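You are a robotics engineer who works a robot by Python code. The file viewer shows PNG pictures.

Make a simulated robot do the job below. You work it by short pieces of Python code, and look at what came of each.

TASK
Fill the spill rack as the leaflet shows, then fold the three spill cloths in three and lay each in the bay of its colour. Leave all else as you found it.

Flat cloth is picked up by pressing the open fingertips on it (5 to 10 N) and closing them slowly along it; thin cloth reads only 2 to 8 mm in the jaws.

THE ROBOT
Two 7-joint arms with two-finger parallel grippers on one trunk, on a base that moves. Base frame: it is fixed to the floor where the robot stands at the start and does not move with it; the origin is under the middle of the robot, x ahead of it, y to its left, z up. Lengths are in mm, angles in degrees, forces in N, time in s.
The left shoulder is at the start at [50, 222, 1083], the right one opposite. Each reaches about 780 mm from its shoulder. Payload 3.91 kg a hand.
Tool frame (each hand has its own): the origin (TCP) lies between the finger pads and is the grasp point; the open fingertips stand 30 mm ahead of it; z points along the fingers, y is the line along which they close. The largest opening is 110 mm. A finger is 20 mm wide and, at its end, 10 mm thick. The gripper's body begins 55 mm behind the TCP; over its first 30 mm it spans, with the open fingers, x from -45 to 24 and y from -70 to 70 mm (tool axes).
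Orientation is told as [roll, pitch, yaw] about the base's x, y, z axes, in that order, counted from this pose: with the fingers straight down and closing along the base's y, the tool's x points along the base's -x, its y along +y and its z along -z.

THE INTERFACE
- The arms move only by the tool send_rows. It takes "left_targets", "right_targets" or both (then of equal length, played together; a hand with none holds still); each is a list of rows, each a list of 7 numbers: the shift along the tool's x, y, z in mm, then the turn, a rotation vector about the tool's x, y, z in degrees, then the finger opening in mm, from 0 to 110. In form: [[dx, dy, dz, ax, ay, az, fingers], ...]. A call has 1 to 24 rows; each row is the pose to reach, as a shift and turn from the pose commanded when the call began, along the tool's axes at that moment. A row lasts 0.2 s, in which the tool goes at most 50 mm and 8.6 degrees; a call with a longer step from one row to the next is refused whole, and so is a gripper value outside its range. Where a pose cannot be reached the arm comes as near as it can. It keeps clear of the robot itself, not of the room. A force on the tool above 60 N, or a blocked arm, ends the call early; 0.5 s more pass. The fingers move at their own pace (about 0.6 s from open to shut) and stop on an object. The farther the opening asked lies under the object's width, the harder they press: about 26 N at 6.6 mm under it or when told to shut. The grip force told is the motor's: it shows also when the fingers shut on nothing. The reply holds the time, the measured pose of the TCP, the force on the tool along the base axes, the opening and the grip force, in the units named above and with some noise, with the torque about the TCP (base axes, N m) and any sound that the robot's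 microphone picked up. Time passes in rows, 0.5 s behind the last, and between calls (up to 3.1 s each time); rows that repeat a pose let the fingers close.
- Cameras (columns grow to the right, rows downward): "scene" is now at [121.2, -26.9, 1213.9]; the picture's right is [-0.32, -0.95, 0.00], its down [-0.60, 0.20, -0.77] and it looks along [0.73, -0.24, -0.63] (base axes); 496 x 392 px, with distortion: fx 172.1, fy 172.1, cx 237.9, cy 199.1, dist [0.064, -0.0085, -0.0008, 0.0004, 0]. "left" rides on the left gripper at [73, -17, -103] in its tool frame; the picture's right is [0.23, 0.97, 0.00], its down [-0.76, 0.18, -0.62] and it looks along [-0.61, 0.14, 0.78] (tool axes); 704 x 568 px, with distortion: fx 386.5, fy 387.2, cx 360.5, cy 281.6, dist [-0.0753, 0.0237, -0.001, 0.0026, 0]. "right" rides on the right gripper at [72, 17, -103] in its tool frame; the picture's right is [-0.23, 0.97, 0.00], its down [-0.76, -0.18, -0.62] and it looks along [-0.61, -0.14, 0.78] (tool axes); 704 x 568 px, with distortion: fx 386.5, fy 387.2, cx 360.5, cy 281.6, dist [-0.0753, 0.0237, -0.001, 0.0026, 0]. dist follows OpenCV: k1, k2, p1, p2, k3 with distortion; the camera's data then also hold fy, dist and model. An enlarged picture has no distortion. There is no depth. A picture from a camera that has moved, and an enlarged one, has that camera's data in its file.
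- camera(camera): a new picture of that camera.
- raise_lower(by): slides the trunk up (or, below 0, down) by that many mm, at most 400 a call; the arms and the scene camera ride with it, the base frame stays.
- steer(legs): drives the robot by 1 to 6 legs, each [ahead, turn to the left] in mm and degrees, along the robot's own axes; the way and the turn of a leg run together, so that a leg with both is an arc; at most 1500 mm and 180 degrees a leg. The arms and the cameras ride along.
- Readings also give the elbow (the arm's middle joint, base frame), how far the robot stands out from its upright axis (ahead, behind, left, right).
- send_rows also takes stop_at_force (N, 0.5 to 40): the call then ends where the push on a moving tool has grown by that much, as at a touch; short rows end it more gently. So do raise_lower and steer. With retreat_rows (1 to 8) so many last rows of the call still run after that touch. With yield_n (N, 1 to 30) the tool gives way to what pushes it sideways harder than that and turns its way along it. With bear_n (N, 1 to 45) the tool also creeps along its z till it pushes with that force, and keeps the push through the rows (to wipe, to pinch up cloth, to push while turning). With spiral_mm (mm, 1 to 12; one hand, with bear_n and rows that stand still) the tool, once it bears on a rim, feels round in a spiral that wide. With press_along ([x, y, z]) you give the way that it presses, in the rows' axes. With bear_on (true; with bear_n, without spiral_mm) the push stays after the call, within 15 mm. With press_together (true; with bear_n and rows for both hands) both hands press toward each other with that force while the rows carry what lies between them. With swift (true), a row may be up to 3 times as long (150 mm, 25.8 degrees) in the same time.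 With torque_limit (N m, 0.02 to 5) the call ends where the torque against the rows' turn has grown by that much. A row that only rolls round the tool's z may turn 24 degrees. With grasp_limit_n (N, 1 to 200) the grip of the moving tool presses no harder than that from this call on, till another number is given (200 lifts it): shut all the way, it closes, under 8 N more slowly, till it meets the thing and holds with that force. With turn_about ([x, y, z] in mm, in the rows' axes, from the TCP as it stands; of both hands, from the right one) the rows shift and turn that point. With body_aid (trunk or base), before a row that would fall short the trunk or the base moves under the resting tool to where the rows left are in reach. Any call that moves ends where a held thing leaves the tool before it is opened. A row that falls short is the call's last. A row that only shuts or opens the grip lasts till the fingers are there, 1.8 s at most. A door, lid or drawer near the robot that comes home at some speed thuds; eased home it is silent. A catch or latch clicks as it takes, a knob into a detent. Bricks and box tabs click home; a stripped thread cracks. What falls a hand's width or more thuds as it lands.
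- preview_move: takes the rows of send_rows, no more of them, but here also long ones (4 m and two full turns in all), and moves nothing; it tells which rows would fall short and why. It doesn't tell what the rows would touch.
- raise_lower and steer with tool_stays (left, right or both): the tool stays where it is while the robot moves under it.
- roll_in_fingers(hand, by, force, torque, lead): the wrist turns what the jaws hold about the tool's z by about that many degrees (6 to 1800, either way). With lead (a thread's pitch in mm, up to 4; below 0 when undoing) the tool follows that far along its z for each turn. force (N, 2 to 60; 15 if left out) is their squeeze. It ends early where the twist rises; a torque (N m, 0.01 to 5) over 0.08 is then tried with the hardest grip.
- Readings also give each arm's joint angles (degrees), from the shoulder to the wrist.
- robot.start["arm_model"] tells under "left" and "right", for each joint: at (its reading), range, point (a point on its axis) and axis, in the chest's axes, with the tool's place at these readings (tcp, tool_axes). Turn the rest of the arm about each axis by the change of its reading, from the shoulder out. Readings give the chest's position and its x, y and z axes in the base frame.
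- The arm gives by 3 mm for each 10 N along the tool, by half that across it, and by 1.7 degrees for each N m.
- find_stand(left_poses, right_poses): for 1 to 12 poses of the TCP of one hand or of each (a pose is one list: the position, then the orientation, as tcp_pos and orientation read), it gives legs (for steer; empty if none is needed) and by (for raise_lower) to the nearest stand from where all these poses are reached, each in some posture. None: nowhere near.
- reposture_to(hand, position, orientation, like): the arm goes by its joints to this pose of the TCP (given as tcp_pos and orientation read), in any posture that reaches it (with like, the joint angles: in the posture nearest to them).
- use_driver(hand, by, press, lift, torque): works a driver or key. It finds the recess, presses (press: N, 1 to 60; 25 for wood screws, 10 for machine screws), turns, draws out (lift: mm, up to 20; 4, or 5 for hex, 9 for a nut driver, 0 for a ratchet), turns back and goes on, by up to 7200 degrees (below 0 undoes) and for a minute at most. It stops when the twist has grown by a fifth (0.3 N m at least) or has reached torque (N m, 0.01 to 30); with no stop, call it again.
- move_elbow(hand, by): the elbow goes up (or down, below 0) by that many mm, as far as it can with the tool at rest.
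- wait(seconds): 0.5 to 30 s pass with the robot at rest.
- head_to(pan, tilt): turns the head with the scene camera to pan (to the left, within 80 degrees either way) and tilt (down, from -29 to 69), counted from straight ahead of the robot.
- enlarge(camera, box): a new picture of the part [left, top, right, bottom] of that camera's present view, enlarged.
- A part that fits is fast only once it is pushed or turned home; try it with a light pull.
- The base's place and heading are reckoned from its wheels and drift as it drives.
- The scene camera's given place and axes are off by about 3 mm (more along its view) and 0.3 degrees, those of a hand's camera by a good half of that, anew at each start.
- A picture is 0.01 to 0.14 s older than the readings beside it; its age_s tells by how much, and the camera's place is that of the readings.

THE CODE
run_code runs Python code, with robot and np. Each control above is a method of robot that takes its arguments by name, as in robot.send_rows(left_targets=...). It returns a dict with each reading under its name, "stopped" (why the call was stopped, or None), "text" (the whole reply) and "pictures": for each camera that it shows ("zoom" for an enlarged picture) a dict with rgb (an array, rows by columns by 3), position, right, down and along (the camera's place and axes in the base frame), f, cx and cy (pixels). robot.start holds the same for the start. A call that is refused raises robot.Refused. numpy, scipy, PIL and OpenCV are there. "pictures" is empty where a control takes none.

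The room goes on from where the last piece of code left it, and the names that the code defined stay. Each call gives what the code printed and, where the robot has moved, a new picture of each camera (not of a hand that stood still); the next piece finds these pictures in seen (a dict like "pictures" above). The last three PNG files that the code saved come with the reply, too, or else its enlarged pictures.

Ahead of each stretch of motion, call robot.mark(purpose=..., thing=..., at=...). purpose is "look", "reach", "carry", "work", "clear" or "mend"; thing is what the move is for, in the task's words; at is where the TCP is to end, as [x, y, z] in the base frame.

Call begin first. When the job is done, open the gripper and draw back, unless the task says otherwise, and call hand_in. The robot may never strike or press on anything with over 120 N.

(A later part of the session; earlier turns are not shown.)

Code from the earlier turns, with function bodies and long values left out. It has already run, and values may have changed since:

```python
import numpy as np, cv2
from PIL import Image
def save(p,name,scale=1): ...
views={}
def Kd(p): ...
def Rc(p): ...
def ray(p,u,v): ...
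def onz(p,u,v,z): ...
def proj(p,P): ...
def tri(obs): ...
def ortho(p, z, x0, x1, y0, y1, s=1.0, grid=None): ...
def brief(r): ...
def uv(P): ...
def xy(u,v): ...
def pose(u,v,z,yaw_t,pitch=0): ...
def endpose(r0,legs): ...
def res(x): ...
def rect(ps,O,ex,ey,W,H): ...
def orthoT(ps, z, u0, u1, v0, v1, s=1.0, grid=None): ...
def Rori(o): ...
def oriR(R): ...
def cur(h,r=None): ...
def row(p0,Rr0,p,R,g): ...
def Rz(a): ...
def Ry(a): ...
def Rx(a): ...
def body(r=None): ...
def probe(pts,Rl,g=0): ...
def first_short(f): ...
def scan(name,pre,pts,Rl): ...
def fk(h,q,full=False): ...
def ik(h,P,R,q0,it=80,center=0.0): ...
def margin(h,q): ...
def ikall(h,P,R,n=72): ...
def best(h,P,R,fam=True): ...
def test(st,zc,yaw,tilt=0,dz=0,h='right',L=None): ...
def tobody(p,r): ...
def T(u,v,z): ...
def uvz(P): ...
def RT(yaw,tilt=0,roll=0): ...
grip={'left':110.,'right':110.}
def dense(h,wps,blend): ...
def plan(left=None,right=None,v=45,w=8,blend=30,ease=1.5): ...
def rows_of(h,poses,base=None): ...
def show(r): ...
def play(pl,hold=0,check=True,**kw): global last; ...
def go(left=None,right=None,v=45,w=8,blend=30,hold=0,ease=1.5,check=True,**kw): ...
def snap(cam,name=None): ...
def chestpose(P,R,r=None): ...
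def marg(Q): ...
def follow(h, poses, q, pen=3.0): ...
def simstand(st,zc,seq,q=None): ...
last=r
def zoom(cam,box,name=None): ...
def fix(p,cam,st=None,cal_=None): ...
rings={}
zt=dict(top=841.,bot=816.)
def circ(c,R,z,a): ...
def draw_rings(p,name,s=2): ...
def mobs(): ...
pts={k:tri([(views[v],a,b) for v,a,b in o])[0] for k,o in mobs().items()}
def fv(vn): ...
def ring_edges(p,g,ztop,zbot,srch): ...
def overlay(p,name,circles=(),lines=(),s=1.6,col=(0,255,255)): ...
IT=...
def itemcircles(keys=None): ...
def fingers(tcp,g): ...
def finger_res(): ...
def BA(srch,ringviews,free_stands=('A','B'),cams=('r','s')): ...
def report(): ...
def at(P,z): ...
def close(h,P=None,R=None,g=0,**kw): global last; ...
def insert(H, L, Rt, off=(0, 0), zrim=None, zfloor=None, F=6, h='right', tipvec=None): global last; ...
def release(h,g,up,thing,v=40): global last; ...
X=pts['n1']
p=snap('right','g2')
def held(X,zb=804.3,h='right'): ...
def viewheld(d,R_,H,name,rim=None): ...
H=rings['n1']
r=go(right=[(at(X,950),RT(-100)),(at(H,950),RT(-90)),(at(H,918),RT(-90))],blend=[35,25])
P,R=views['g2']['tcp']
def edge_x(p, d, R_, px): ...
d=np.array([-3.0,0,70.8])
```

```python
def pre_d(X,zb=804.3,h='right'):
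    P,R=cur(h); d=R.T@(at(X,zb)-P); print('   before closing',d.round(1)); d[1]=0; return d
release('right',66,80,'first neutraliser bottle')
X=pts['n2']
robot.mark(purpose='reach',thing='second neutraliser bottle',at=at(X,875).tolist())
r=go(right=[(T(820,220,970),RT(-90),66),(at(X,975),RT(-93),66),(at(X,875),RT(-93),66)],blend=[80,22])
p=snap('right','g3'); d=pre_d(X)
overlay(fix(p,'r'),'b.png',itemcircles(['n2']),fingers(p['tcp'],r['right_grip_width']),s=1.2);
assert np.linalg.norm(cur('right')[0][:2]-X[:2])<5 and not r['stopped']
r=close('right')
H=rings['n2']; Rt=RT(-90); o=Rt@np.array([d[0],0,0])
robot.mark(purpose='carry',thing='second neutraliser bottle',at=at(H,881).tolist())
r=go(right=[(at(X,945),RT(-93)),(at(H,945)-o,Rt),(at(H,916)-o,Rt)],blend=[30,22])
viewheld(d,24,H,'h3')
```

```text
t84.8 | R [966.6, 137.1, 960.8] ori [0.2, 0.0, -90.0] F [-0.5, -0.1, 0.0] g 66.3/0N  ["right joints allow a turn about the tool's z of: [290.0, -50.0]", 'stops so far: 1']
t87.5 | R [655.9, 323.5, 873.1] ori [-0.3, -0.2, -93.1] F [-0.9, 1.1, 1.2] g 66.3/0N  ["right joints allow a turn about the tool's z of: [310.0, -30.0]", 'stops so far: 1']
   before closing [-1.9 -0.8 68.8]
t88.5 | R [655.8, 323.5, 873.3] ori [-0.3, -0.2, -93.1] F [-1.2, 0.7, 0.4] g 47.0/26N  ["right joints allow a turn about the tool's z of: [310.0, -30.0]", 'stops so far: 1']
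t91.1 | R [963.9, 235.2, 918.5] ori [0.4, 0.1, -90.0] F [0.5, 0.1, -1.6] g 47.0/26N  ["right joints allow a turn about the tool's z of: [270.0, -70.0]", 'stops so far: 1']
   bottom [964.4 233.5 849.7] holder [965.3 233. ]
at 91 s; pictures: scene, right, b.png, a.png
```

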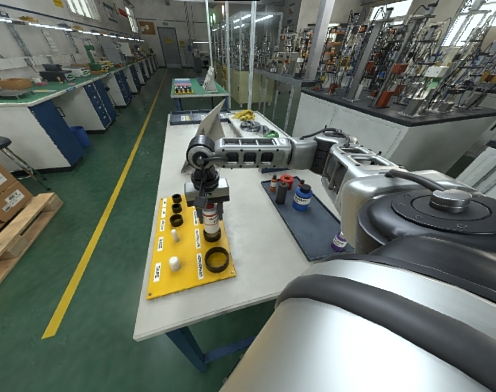

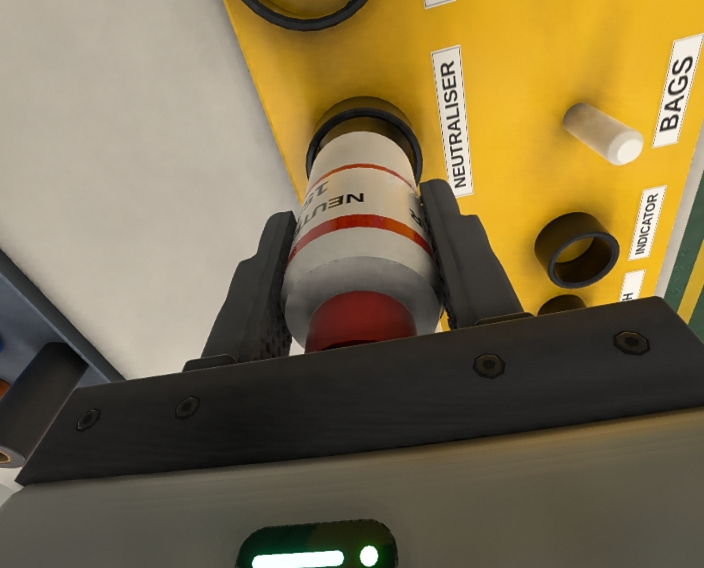

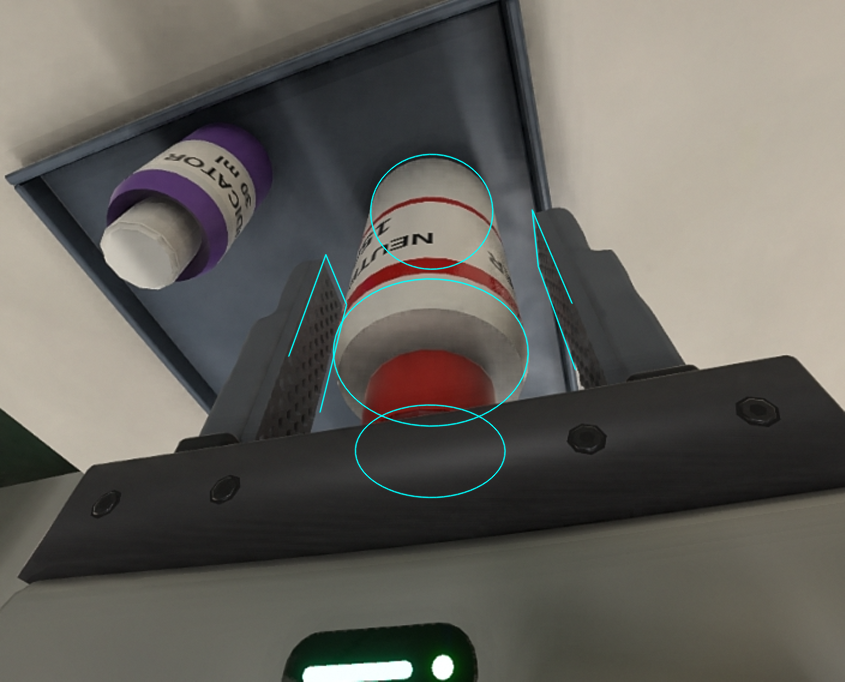

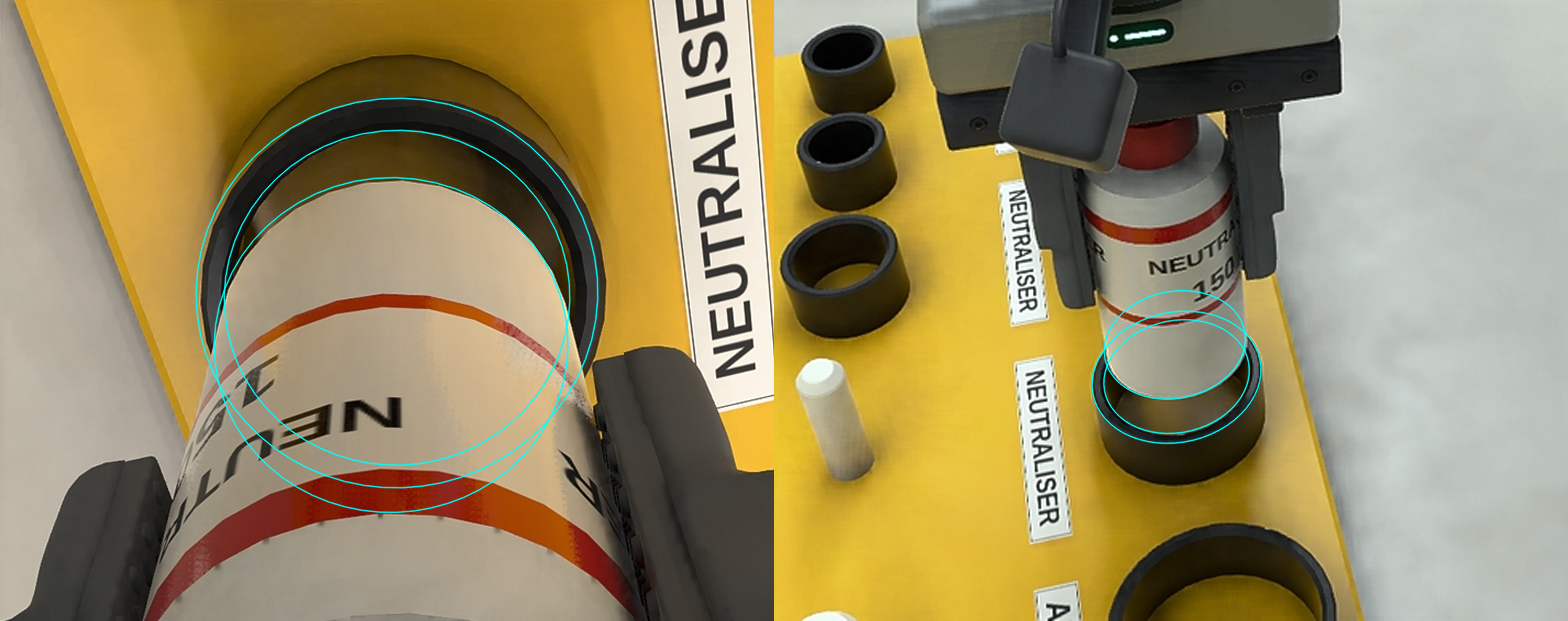

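```python
d[0]-=0.4
dz=insert(at(H,0)+T(0.7,0,0),None,RT(-90),tipvec=d)
assert abs(dz)<3
release('right',66,80,'second neutraliser bottle')
X=pts['ab']
robot.mark(purpose='reach',thing='absorbent jar',at=at(X,868).tolist())
r=go(right=[(T(800,200,965),RT(-90),80),(at(X,955),RT(-90),80)],blend=80)
p=snap('right','r6'); z=zoom('right',[150,60,570,400],'r6t')
overlay(fix(z,'r'),'a.png',itemcircles(['ab','p1','p2','bag','tape']),s=1.6);
z=zoom('scene',[255,168,372,262],'e7t'); overlay(fix(z,'s'),'b.png',itemcircles(['ab','p1','p2','bag','tape','ind']),s=2);
```

```text
t93.7 | R [965.9, 235.9, 880.4] ori [-0.1, -0.2, -90.0] F [0.4, 0.4, 0.3] g 47.0/26N stopped in row 9 (right hand): the force on the tool changed by as much as was asked; the commanded pose now lies on the row's line, as far along as the tool got ["right joints allow a turn about the tool's z of: [270.0, -70.0]", 'stops so far: 1', "stopped in row 9 (right hand): the force on the tool changed by as much as was asked; the commanded pose now lies on the row's line, as far along as the tool got"]
   bottom [965.8 233.3 811.6] holder [966.  233.  809.4]
t95.4 | R [966.5, 233.5, 959.8] ori [-0.1, -0.2, -90.0] F [0.4, -0.1, 0.3] g 66.0/0N  ["right joints allow a turn about the tool's z of: [270.0, -70.0]", 'stops so far: 1']
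t97.9 | R [603.2, 165.1, 956.2] ori [-0.3, 0.6, -89.7] F [0.6, 0.2, 0.4] g 79.8/0N  ["right joints allow a turn about the tool's z of: [330.0, -10.0]", 'stops so far: 1']
at 98 s; pictures: scene, right, a.png, b.png
```

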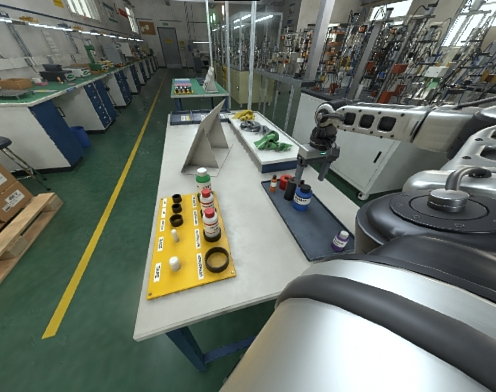

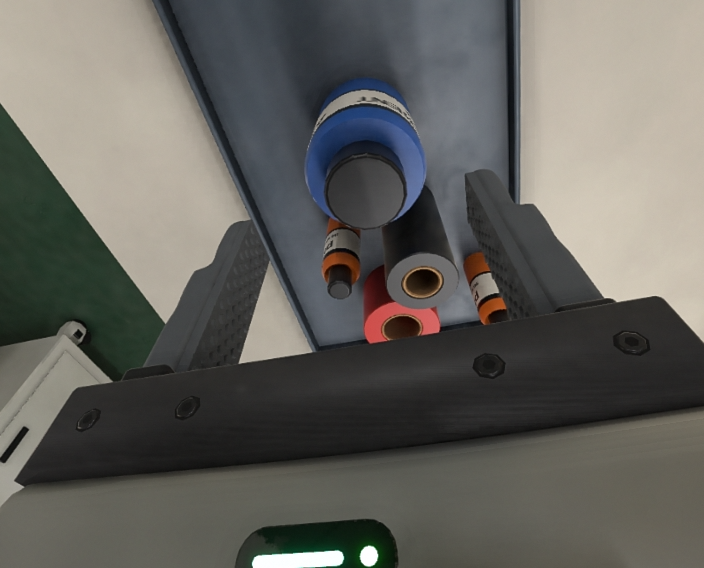

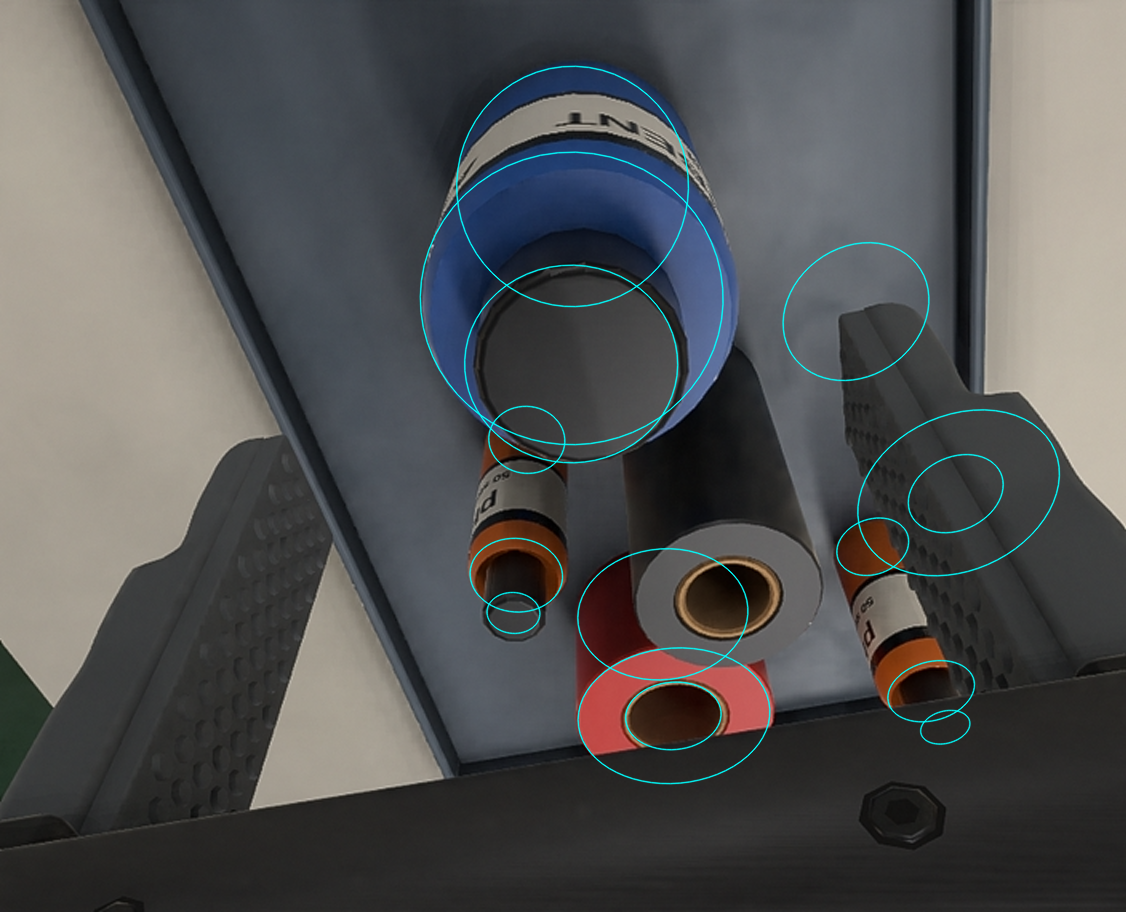

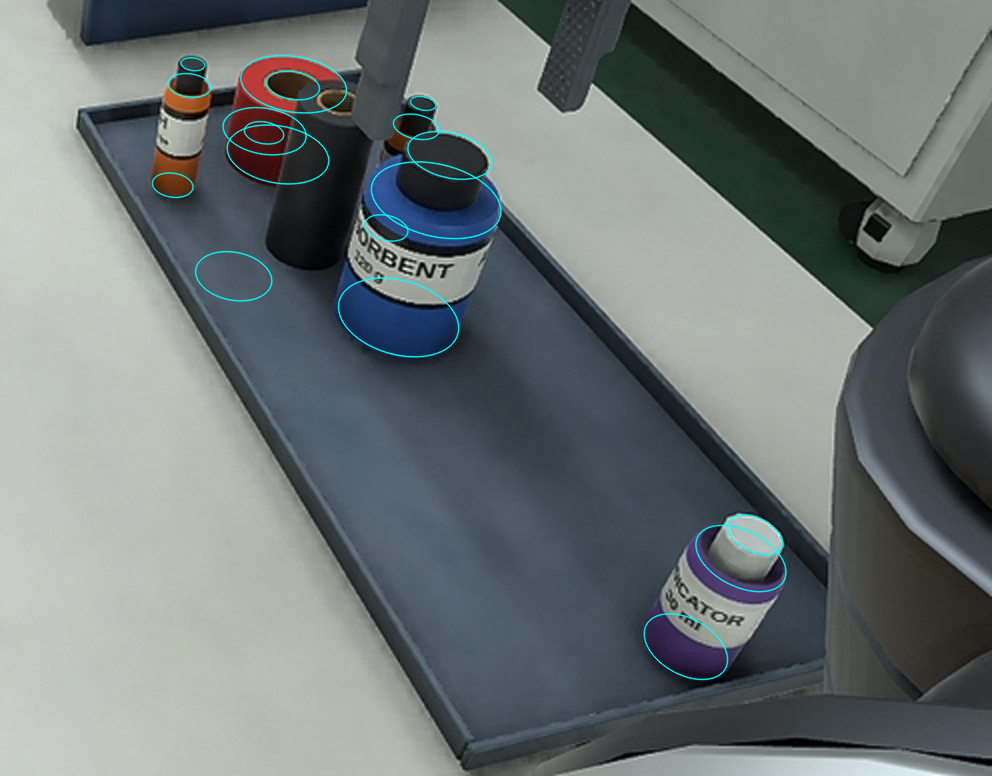

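```python
a=fix(views['r6t'],'r'); b=fix(views['e7t'],'s')
def pk(x,y,s): return ((x+.5)/s-.5,(y+.5)/s-.5)
for k,(pa,pb) in dict(ab=((581,365),(447,155)),bag=((728,598),(338,100)),p1=((513,619),(421,104)),tape=((675,715),(293,85))).items():
    X,e=tri([(a,*pk(*pa,1.6)),(b,*pk(*pb,2))]); print(k,uvz(X),e,'old',uvz(pts[k]),'on old z',uvz(onz(a,*pk(*pa,1.6),pts[k][2])))
ims=[overlay(fix(views[n],'r'),None,itemcircles(['bag']),s=1.0) for n in ('h2','h3')]
Image.fromarray(np.hstack(ims)).save('a.png')
```

```text
ab [605.  165.1 903.8] [0.1, 0.1] old [603.1 164.1 903. ] on old z [605.  164.7 903. ]
bag [623.2 101.3 893.6] [0.2, 0.2] old [669.6 117.7 893.6] on old z [623.1 101.6 893.6]
p1 [573.8  96.8 881.3] [0.5, 0.5] old [575.1 100.1 883.9] on old z [574.6  98.3 883.9]
tape [603.2  27.7 852.1] [0.1, 0.1] old [602.4  25.9 850.8] on old z [603.2  26.3 850.8]
at 98 s; pictures: a.png
```

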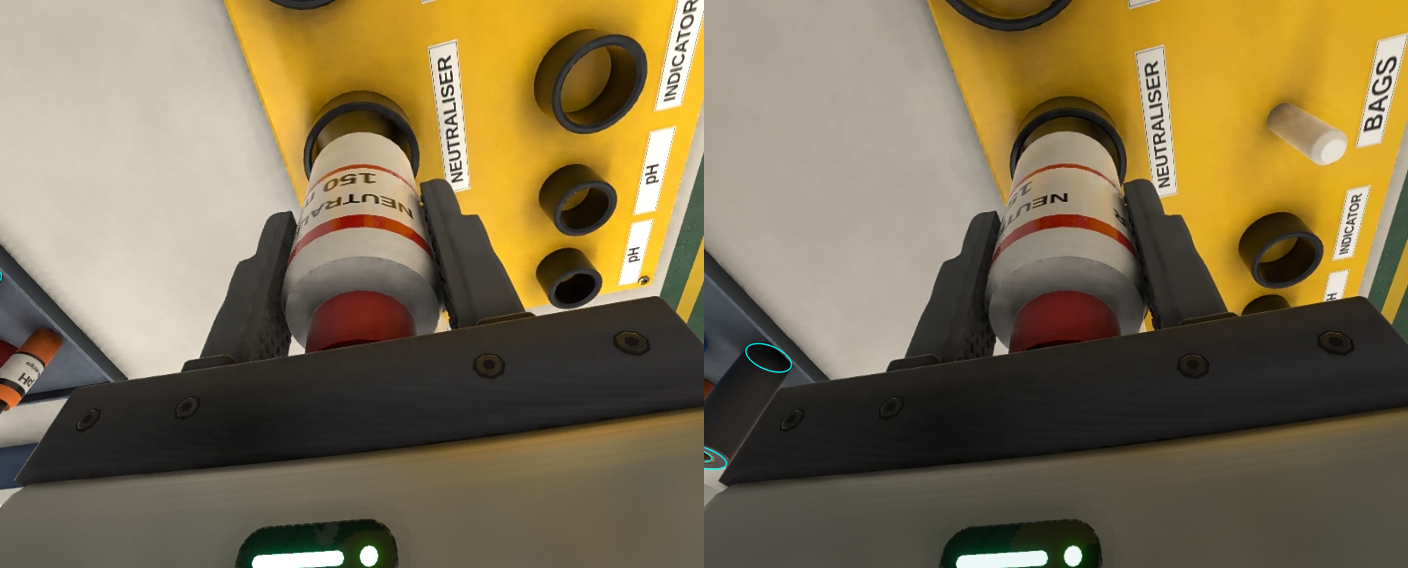

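```python
pts['ab']=T(605,164.9,903.5); pts['bag']=T(623.1,101.4,893.6); pts['p1']=T(574.3,97.6,882.5); pts['tape']=T(603,26.6,851.2)
IT['ab']=(29.5,804,878,18); IT['p1']=IT['p2']=(12,804,868,7); IT['ind']=(16,804,858,9)
X=pts['ab']
r=go(right=[(at(X,866),RT(-90),80)],v=35)
p=snap('right','g4'); d=pre_d(X)
overlay(fix(p,'r'),'b.png',itemcircles(['ab','bag']),fingers(p['tcp'],r['right_grip_width']),s=1.2);
assert np.linalg.norm(cur('right')[0][:2]-X[:2])<5 and not r['stopped']
r=close('right')
H=rings['ab']; Rt=RT(-90); o=Rt@np.array([d[0],0,0])
robot.mark(purpose='carry',thing='absorbent jar',at=at(H,871).tolist())
r=go(right=[(at(X,925)+T(0,8,0),RT(-90)),(T(800,290,945),RT(-90)),(at(H,940)-o,Rt),(at(H,908)-o,Rt)],blend=[25,80,22])
viewheld(d,29.5,H,'h4')
```

```text
t99.1 | R [605.2, 164.4, 863.8] ori [0.0, -0.1, -90.4] F [-0.4, -0.6, 0.0] g 79.8/0N  ["right joints allow a turn about the tool's z of: [330.0, -10.0]", 'stops so far: 1']
   before closing [ 0.6 -0.2 59.5]
t100.1 | R [605.2, 165.1, 865.1] ori [0.0, -0.1, -90.4] F [0.8, -0.7, 0.4] g 57.8/26N  ["right joints allow a turn about the tool's z of: [330.0, -10.0]", 'stops so far: 1']
t103.0 | R [963.7, 329.4, 908.4] ori [-0.1, -0.3, -89.9] F [-0.8, -0.6, -0.8] g 57.8/26N  ["right joints allow a turn about the tool's z of: [250.0, -90.0]", 'stops so far: 1']
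   bottom [963.6 329.7 848.9] holder [963.3 331.1]
at 103 s; pictures: scene, right, b.png, a.png
```

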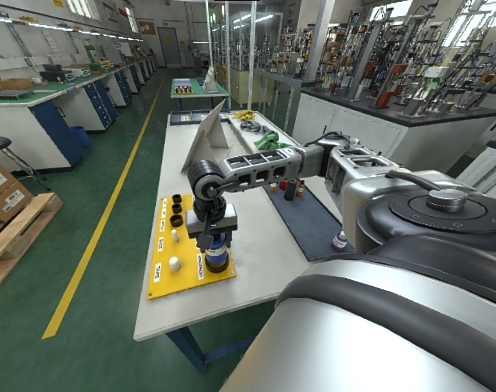

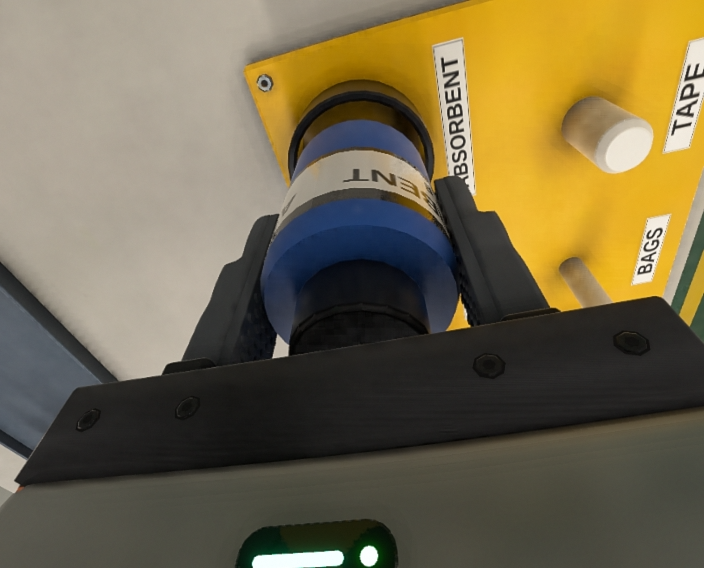

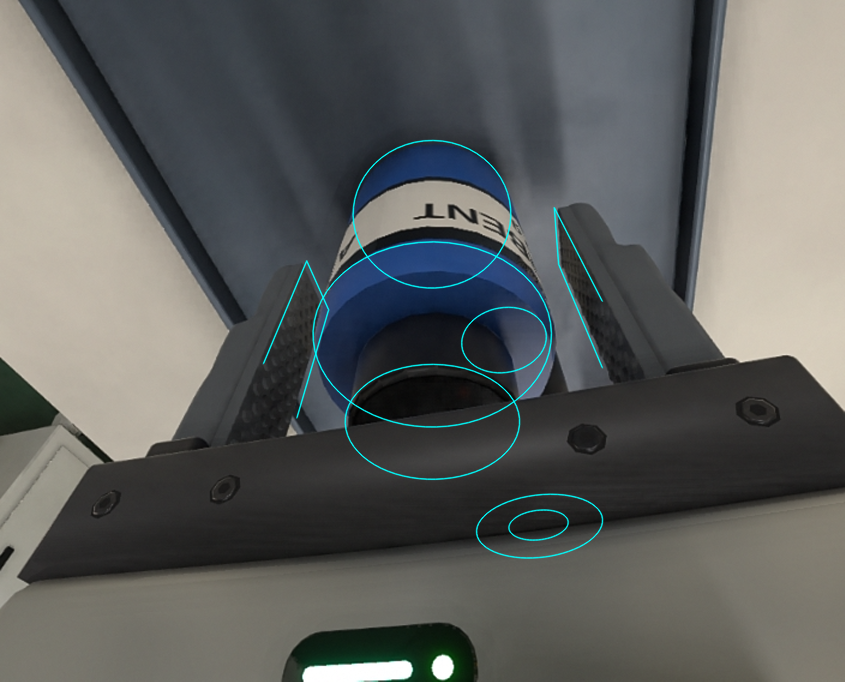

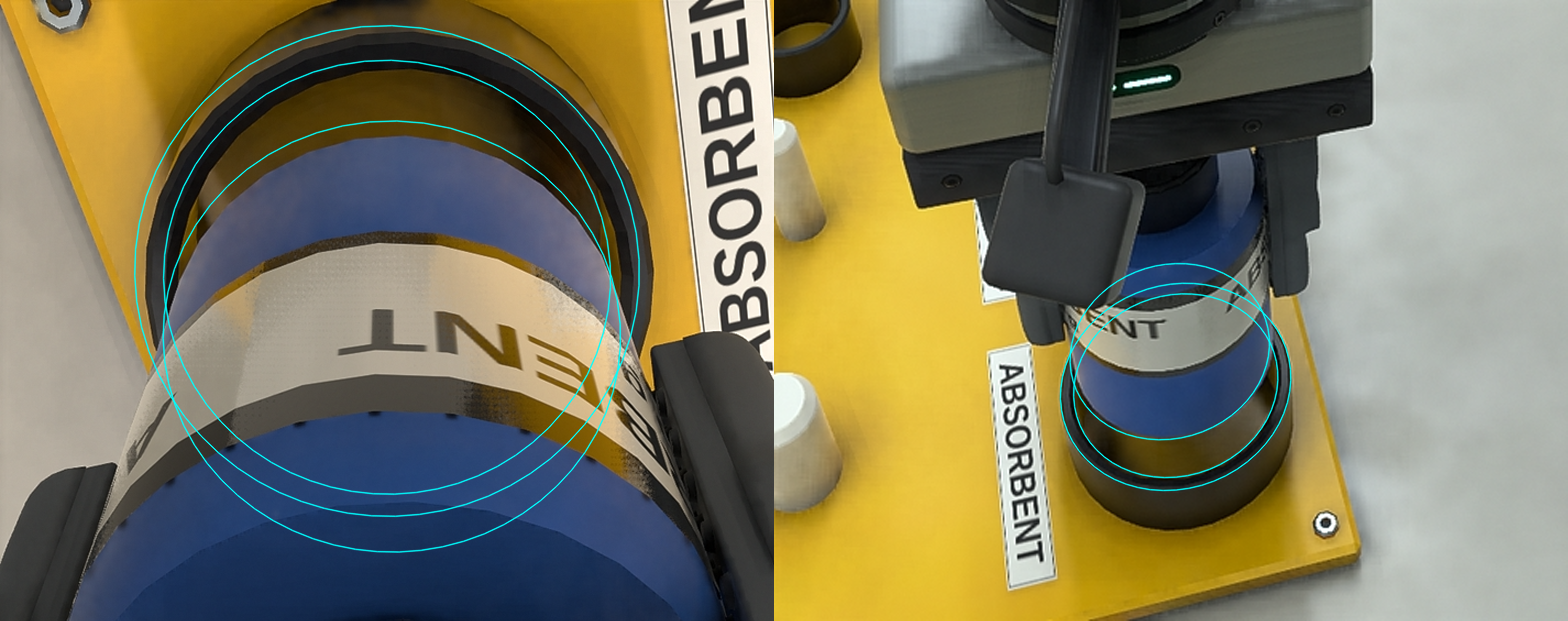

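```python
d=np.array([edge_x(views['h4z'],np.array([0,0,60.5]),29.5,136/1.1),0,60.5]); print(d)
print(uvz(views['h4z']['position']),uvz(views['h4']['position']))
viewheld(d,29.5,H,'h4b'); print(uvz(views['h4bz']['position']),uvz(views['h4b']['position']))
```

```text
[-1.49990863  0.         60.5       ]
[ 981.3  401.9 1011.2] [ 981.3  401.9 1011.2]
   bottom [963.6 327.6 847.9] holder [963.3 331.1]
[ 981.3  401.9 1011.2] [ 981.3  401.9 1011.2]
at 103 s; pictures: a.png
```

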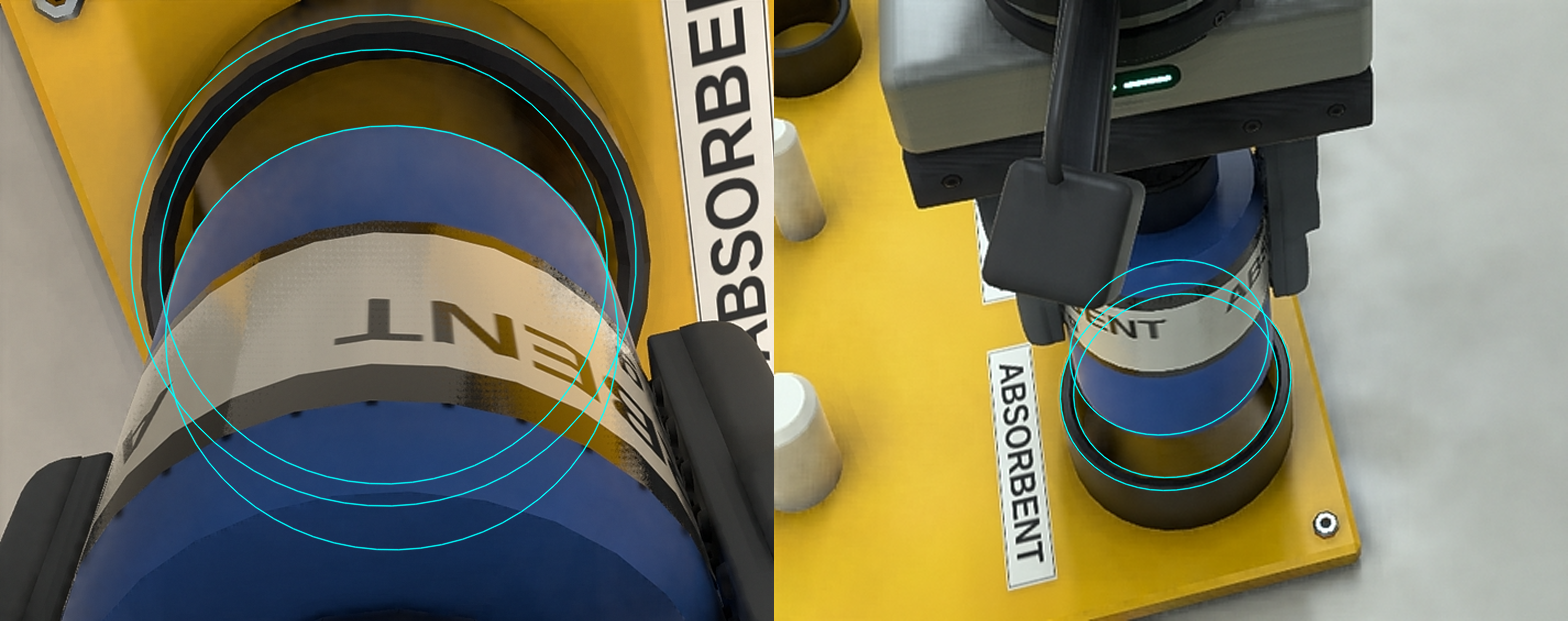

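```python
print(views['h4z']['age_s'],views['h4']['age_s'])
dz=insert(at(H,0)+T(1.3,-0.9,0),None,RT(-90),tipvec=d)
```

```text
0.033 0.033
t105.5 | R [962.8, 331.6, 870.9] ori [-0.1, -0.2, -89.9] F [-0.7, -0.1, 2.3] g 57.8/26N stopped in row 9 (right hand): the force on the tool changed by as much as was asked; the commanded pose now lies on the row's line, as far along as the tool got ["right joints allow a turn about the tool's z of: [260.0, -90.0]", 'stops so far: 1', "stopped in row 9 (right hand): the force on the tool changed by as much as was asked; the commanded pose now lies on the row's line, as far along as the tool got"]
   bottom [962.7 329.8 810.4] holder [964.6 330.2 809.4]
at 106 s; pictures: scene, right
```

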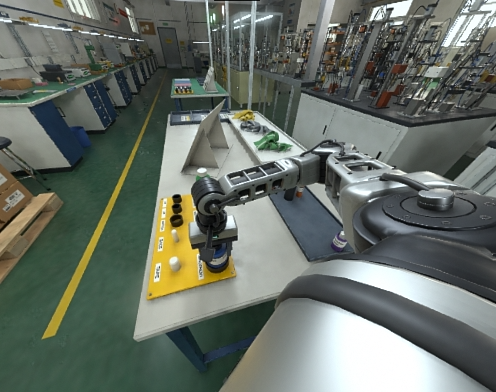

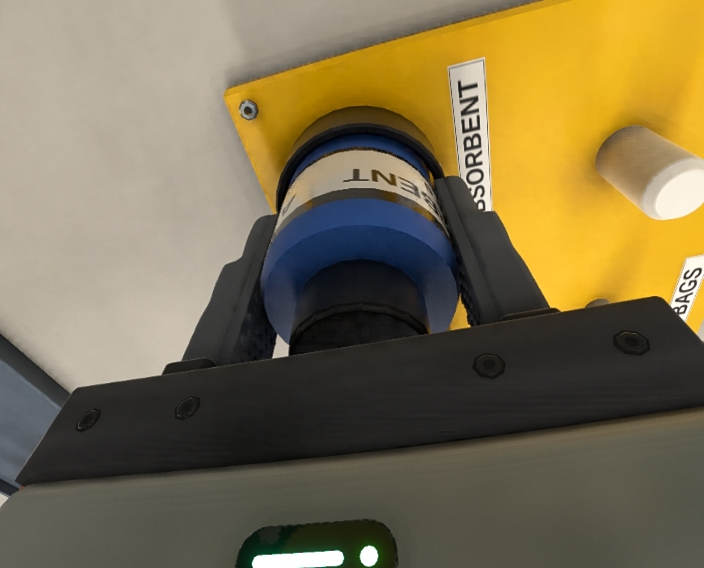

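```python
release('right',78,78,'absorbent jar')
X=pts['p2']; Rg=RT(-95,18)
robot.mark(purpose='reach',thing='first pH vial',at=at(X,864).tolist())
r=go(right=[(T(820,290,960),RT(-92,5),60),(at(X,935)+T(0,10,0),Rg,40)],blend=80)
p=snap('right','r7'); z=zoom('right',[150,40,570,380],'r7t')
overlay(fix(z,'r'),'a.png',itemcircles(['p1','p2','bag','tape']),s=1.5);
z=zoom('scene',[255,168,372,262],'e8t'); overlay(fix(z,'s'),'b.png',itemcircles(['p1','p2','bag','tape','ind']),s=1.8);
```

```text
t107.1 | R [962.9, 330.2, 947.8] ori [-0.1, -0.2, -89.9] F [-0.4, -1.1, 0.6] g 77.7/0N  ["right joints allow a turn about the tool's z of: [250.0, -90.0]", 'stops so far: 1']
t110.1 | R [668.8, 51.7, 930.9] ori [0.2, -17.7, -95.1] F [1.1, -0.3, 0.4] g 39.9/0N  ["right joints allow a turn about the tool's z of: [320.0, -20.0]", 'stops so far: 1']
at 110 s; pictures: scene, right, a.png, b.png
```

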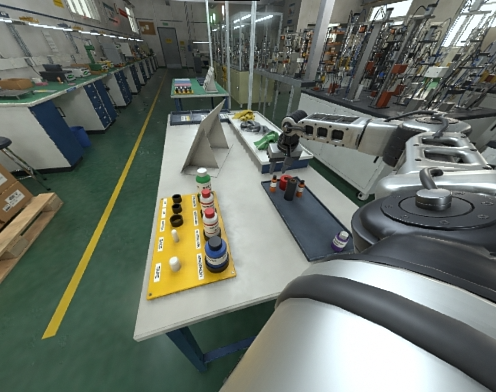

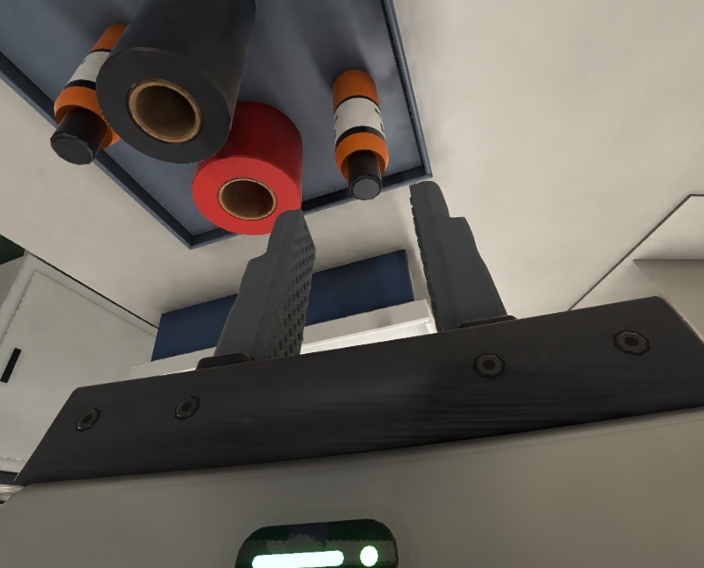

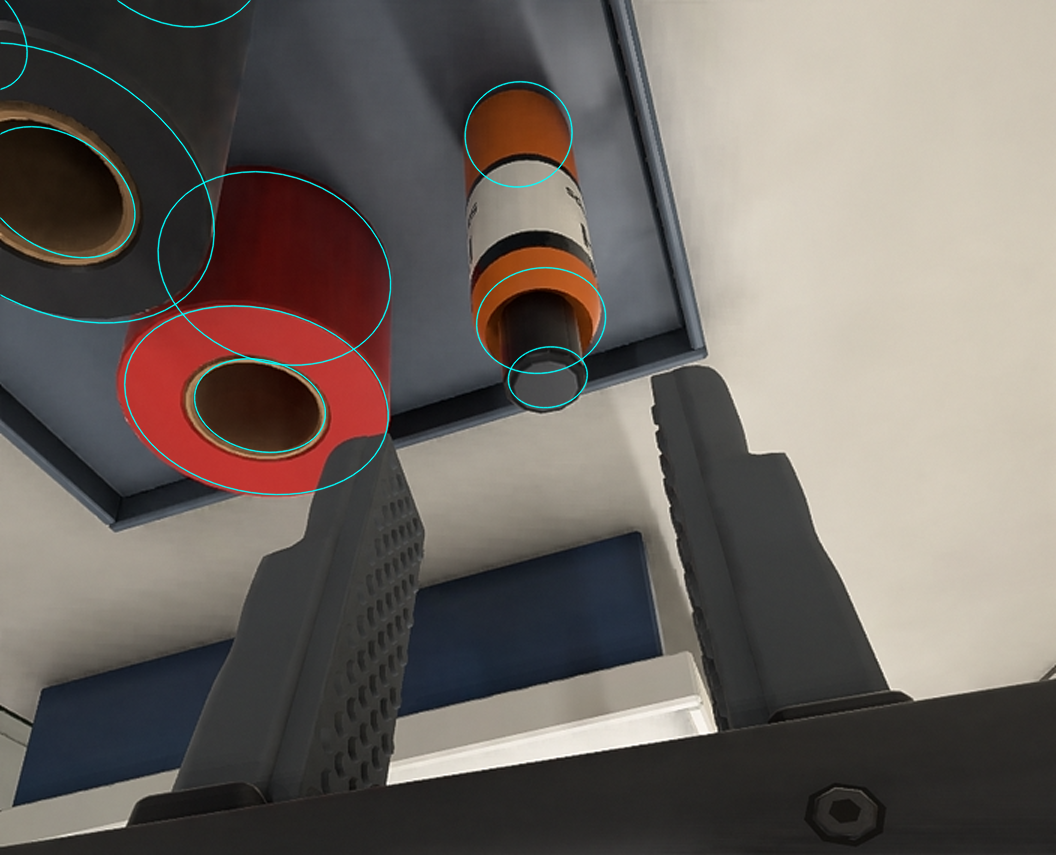

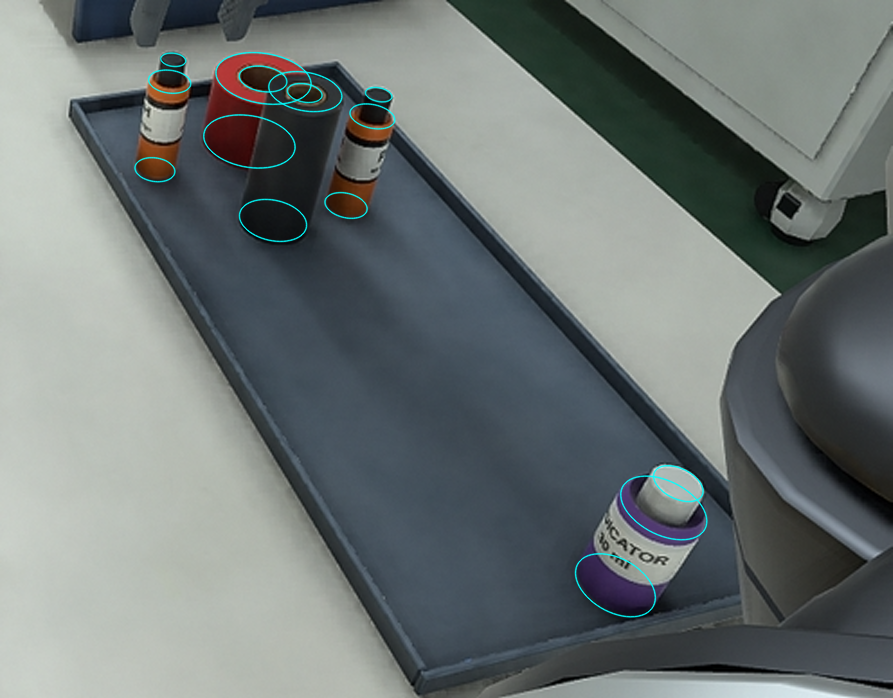

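```python
X=T(670.8,39.3,882.5); pts['p2']=X
r=go(right=[(at(X,864),Rg,40)],v=30)
p=snap('right','g5'); d=pre_d(X)
overlay(fix(p,'r'),'b.png',itemcircles(['p2']),fingers(p['tcp'],r['right_grip_width']),s=1.2);
assert np.linalg.norm(cur('right')[0][:2]-X[:2])<5 and not r['stopped']
r=close('right')
H=rings['p1']; Rt=RT(-85,18); o=Rt@d
robot.mark(purpose='carry',thing='first pH vial',at=(at(H,810)-o).tolist())
r=go(right=[(at(X,940),Rg),(T(860,40,1035),RT(-90,18)),(at(H,1035)+T(0,5,0),Rt),(at(H,850)-o,Rt)],blend=[40,70,45])
viewheld(d,12,H,'h5')
```

```text
t111.3 | R [671.9, 40.6, 866.9] ori [0.1, -18.1, -95.2] F [-0.1, -1.2, 0.1] g 39.9/0N  ["right joints allow a turn about the tool's z of: [320.0, -20.0]", 'stops so far: 1']
   before closing [18.1 -1.1 59.9]
t111.9 | R [671.7, 40.8, 866.9] ori [0.1, -18.2, -95.2] F [-0.3, -0.2, 0.3] g 22.8/26N  ["right joints allow a turn about the tool's z of: [320.0, -20.0]", 'stops so far: 1']
t115.4 | R [1086.5, 21.0, 912.6] ori [-0.2, -18.0, -85.2] F [1.1, -0.2, 0.5] g 22.8/26N  ["right joints allow a turn about the tool's z of: [320.0, -40.0]", 'stops so far: 1']
   bottom [1086.4   19.7  850. ] holder [1084.7   21.4]
at 115 s; pictures: scene, right, b.png, a.png
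```

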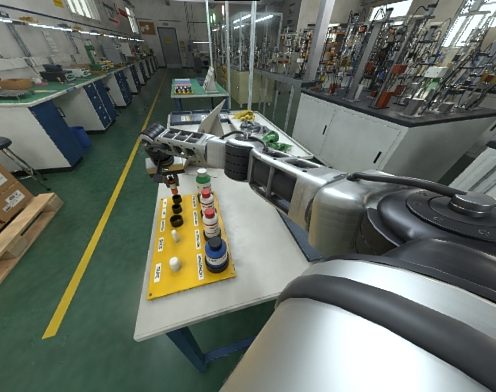

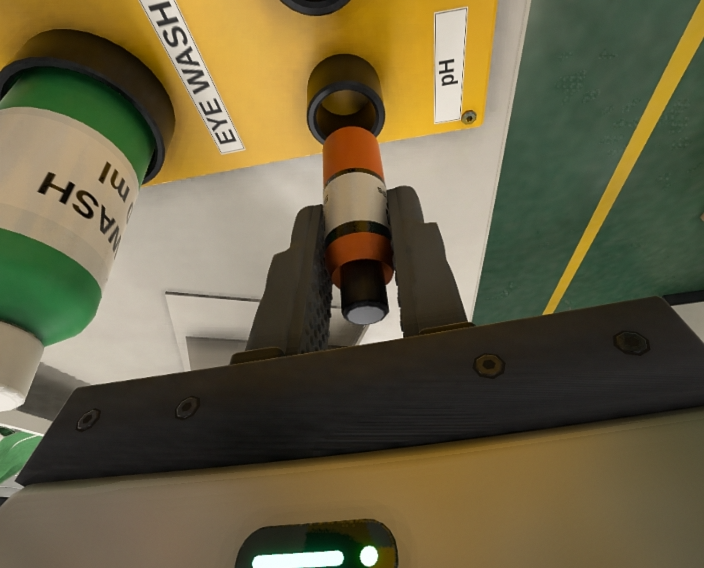

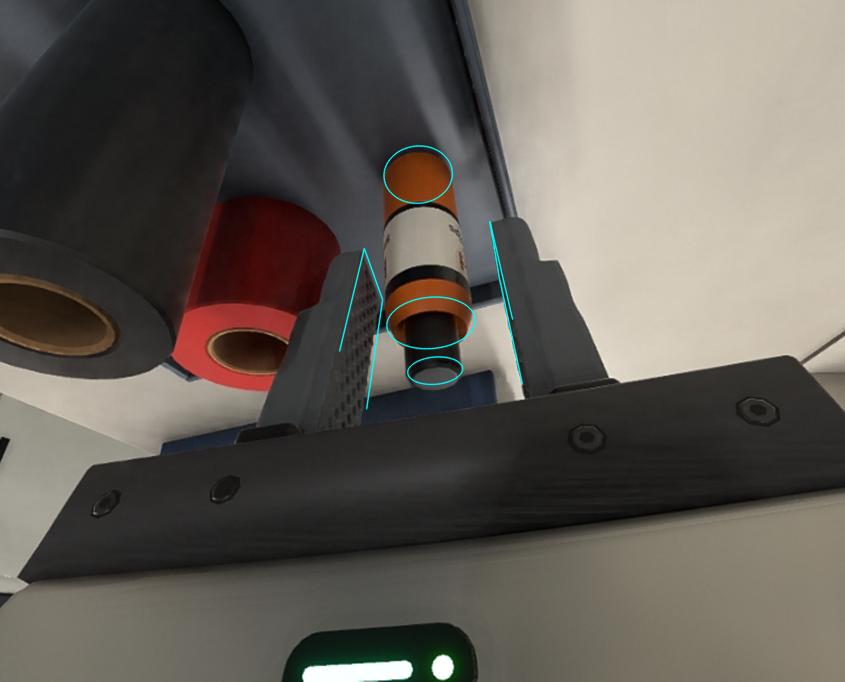

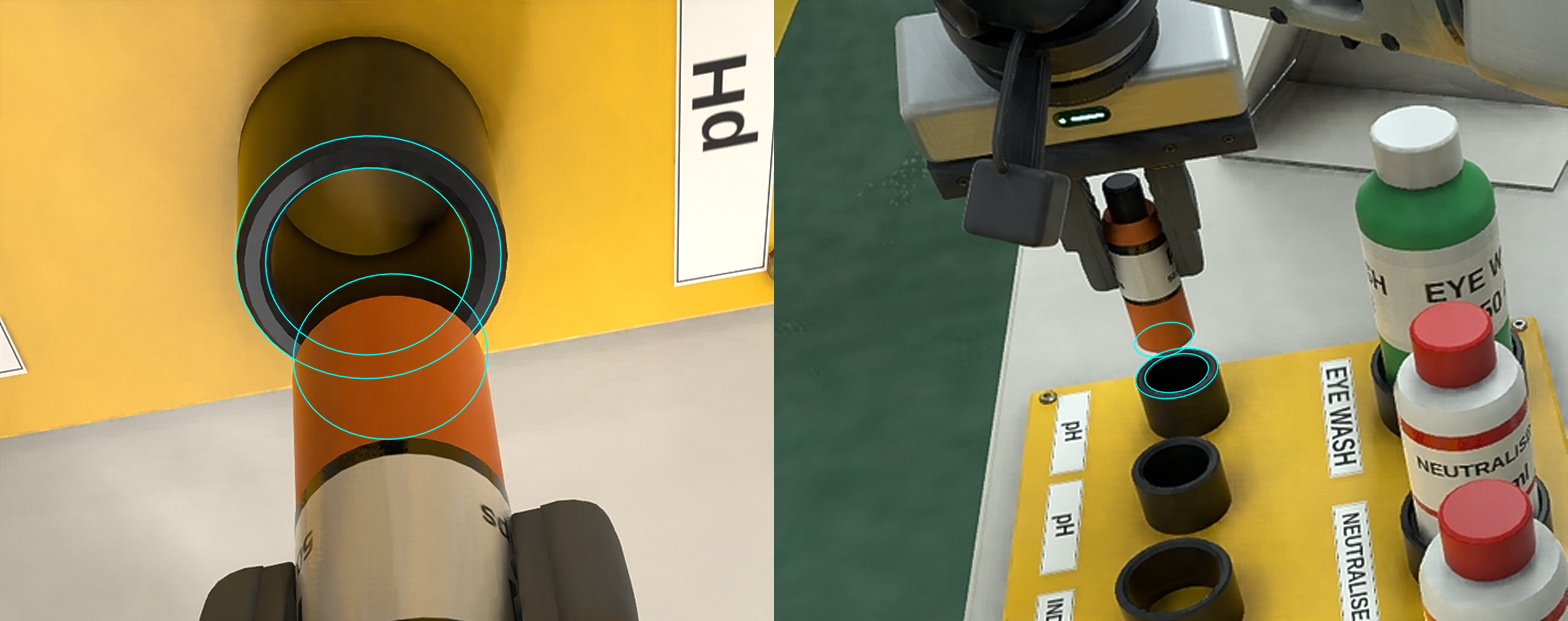

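```python
z=zoom('right',[230,90,500,340],'h5w'); P,R=cur('right'); B=P+R@d
ex=R[:,0].copy(); ex[2]=0; ex/=np.linalg.norm(ex)
ims=[]
for sh,dzz in ((-3.2,0),(-2,2)):
    B2=B+ex*sh+[0,0,dzz]; C=[(B2,11.8,B2[2]),(B2,11.8,B2[2]+60),(B2,7,B2[2]+78.2-dzz)]
    a=overlay(fix(z,'r'),None,C,s=1.3)[:,200:620]; b=overlay(fix(views['h5s'],'s'),None,C,s=2.6)[200:200+len(a),470:720]
    n=min(len(a),len(b)); ims+=[a[:n],b[:n]]
n=min(len(i) for i in ims); Image.fromarray(np.hstack([i[:n] for i in ims])).save('a.png')
```

```text
at 115 s; pictures: a.png
```

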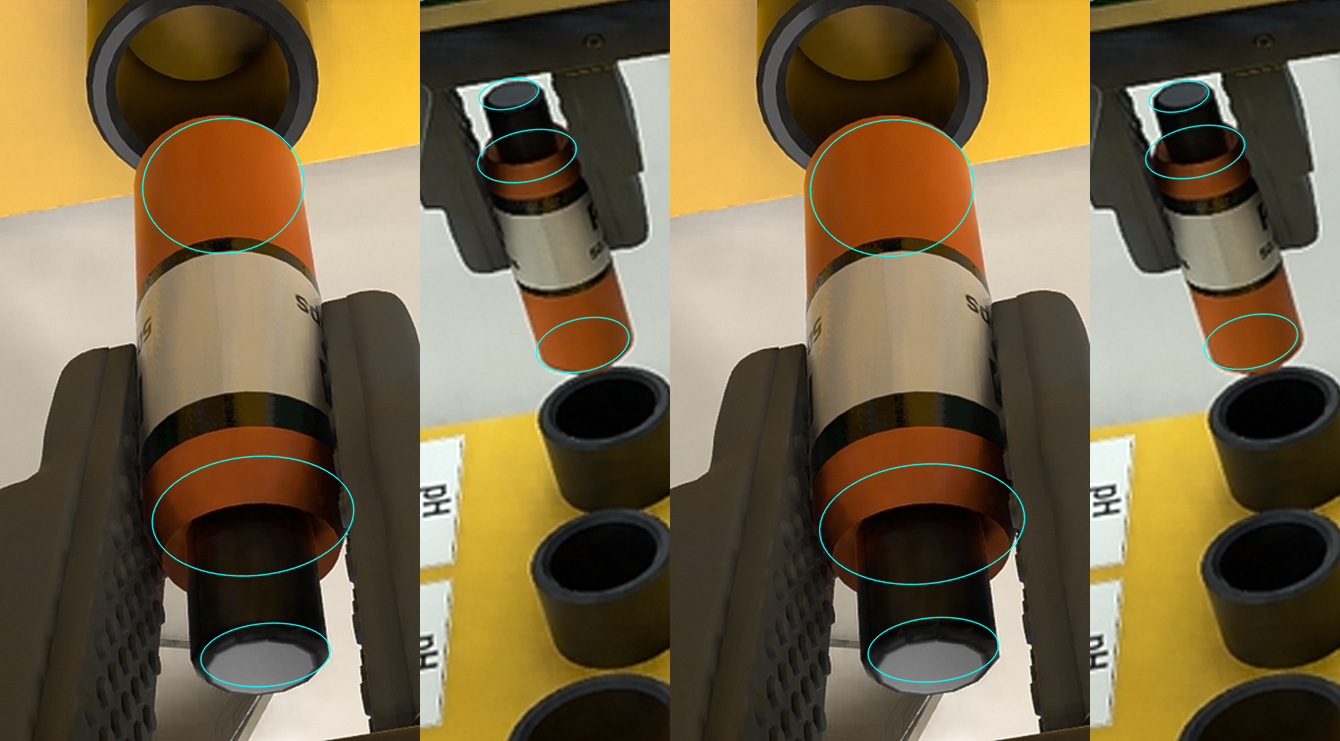

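```python
d=d+R.T@ex*(-3.1)+[0,-0.3,0]
dz=insert(at(H,0)+T(0.5,0,0),None,Rt,tipvec=d,F=4)
```

```text
t117.1 | R [1085.7, 25.6, 894.7] ori [0.1, -17.9, -84.8] F [0.4, 0.2, 0.6] g 22.8/26N stopped in row 5 (right hand): the force on the tool changed by as much as was asked; the commanded pose now lies on the row's line, as far along as the tool got ["right joints allow a turn about the tool's z of: [320.0, -40.0]", 'stops so far: 1', "stopped in row 5 (right hand): the force on the tool changed by as much as was asked; the commanded pose now lies on the row's line, as far along as the tool got"]
   bottom [1085.9   21.3  832.1] holder [1085.2   21.4  809.4]
at 117 s; pictures: scene, right
```

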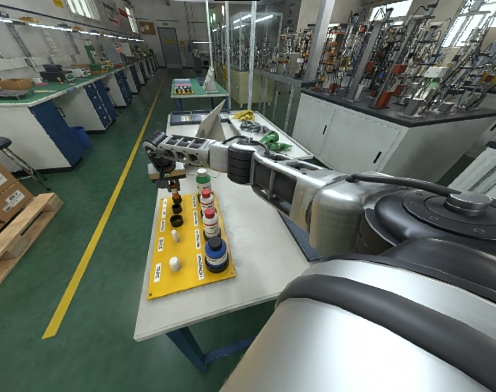

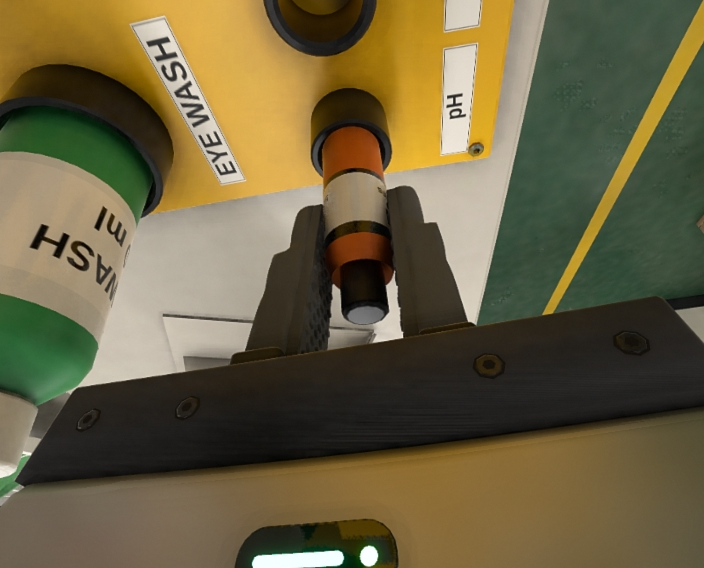

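```python
z=zoom('right',[292,85,412,182],'h5c'); P,R=cur('right'); B=P+R@d
overlay(fix(z,'r'),'a.png',[(B,11.8,B[2]),(H,H[3],zt['top']),(H,H[2],zt['top'])],s=1.4); save(z,'b.png',1.4)
```

```text
at 117 s; pictures: a.png, b.png
```

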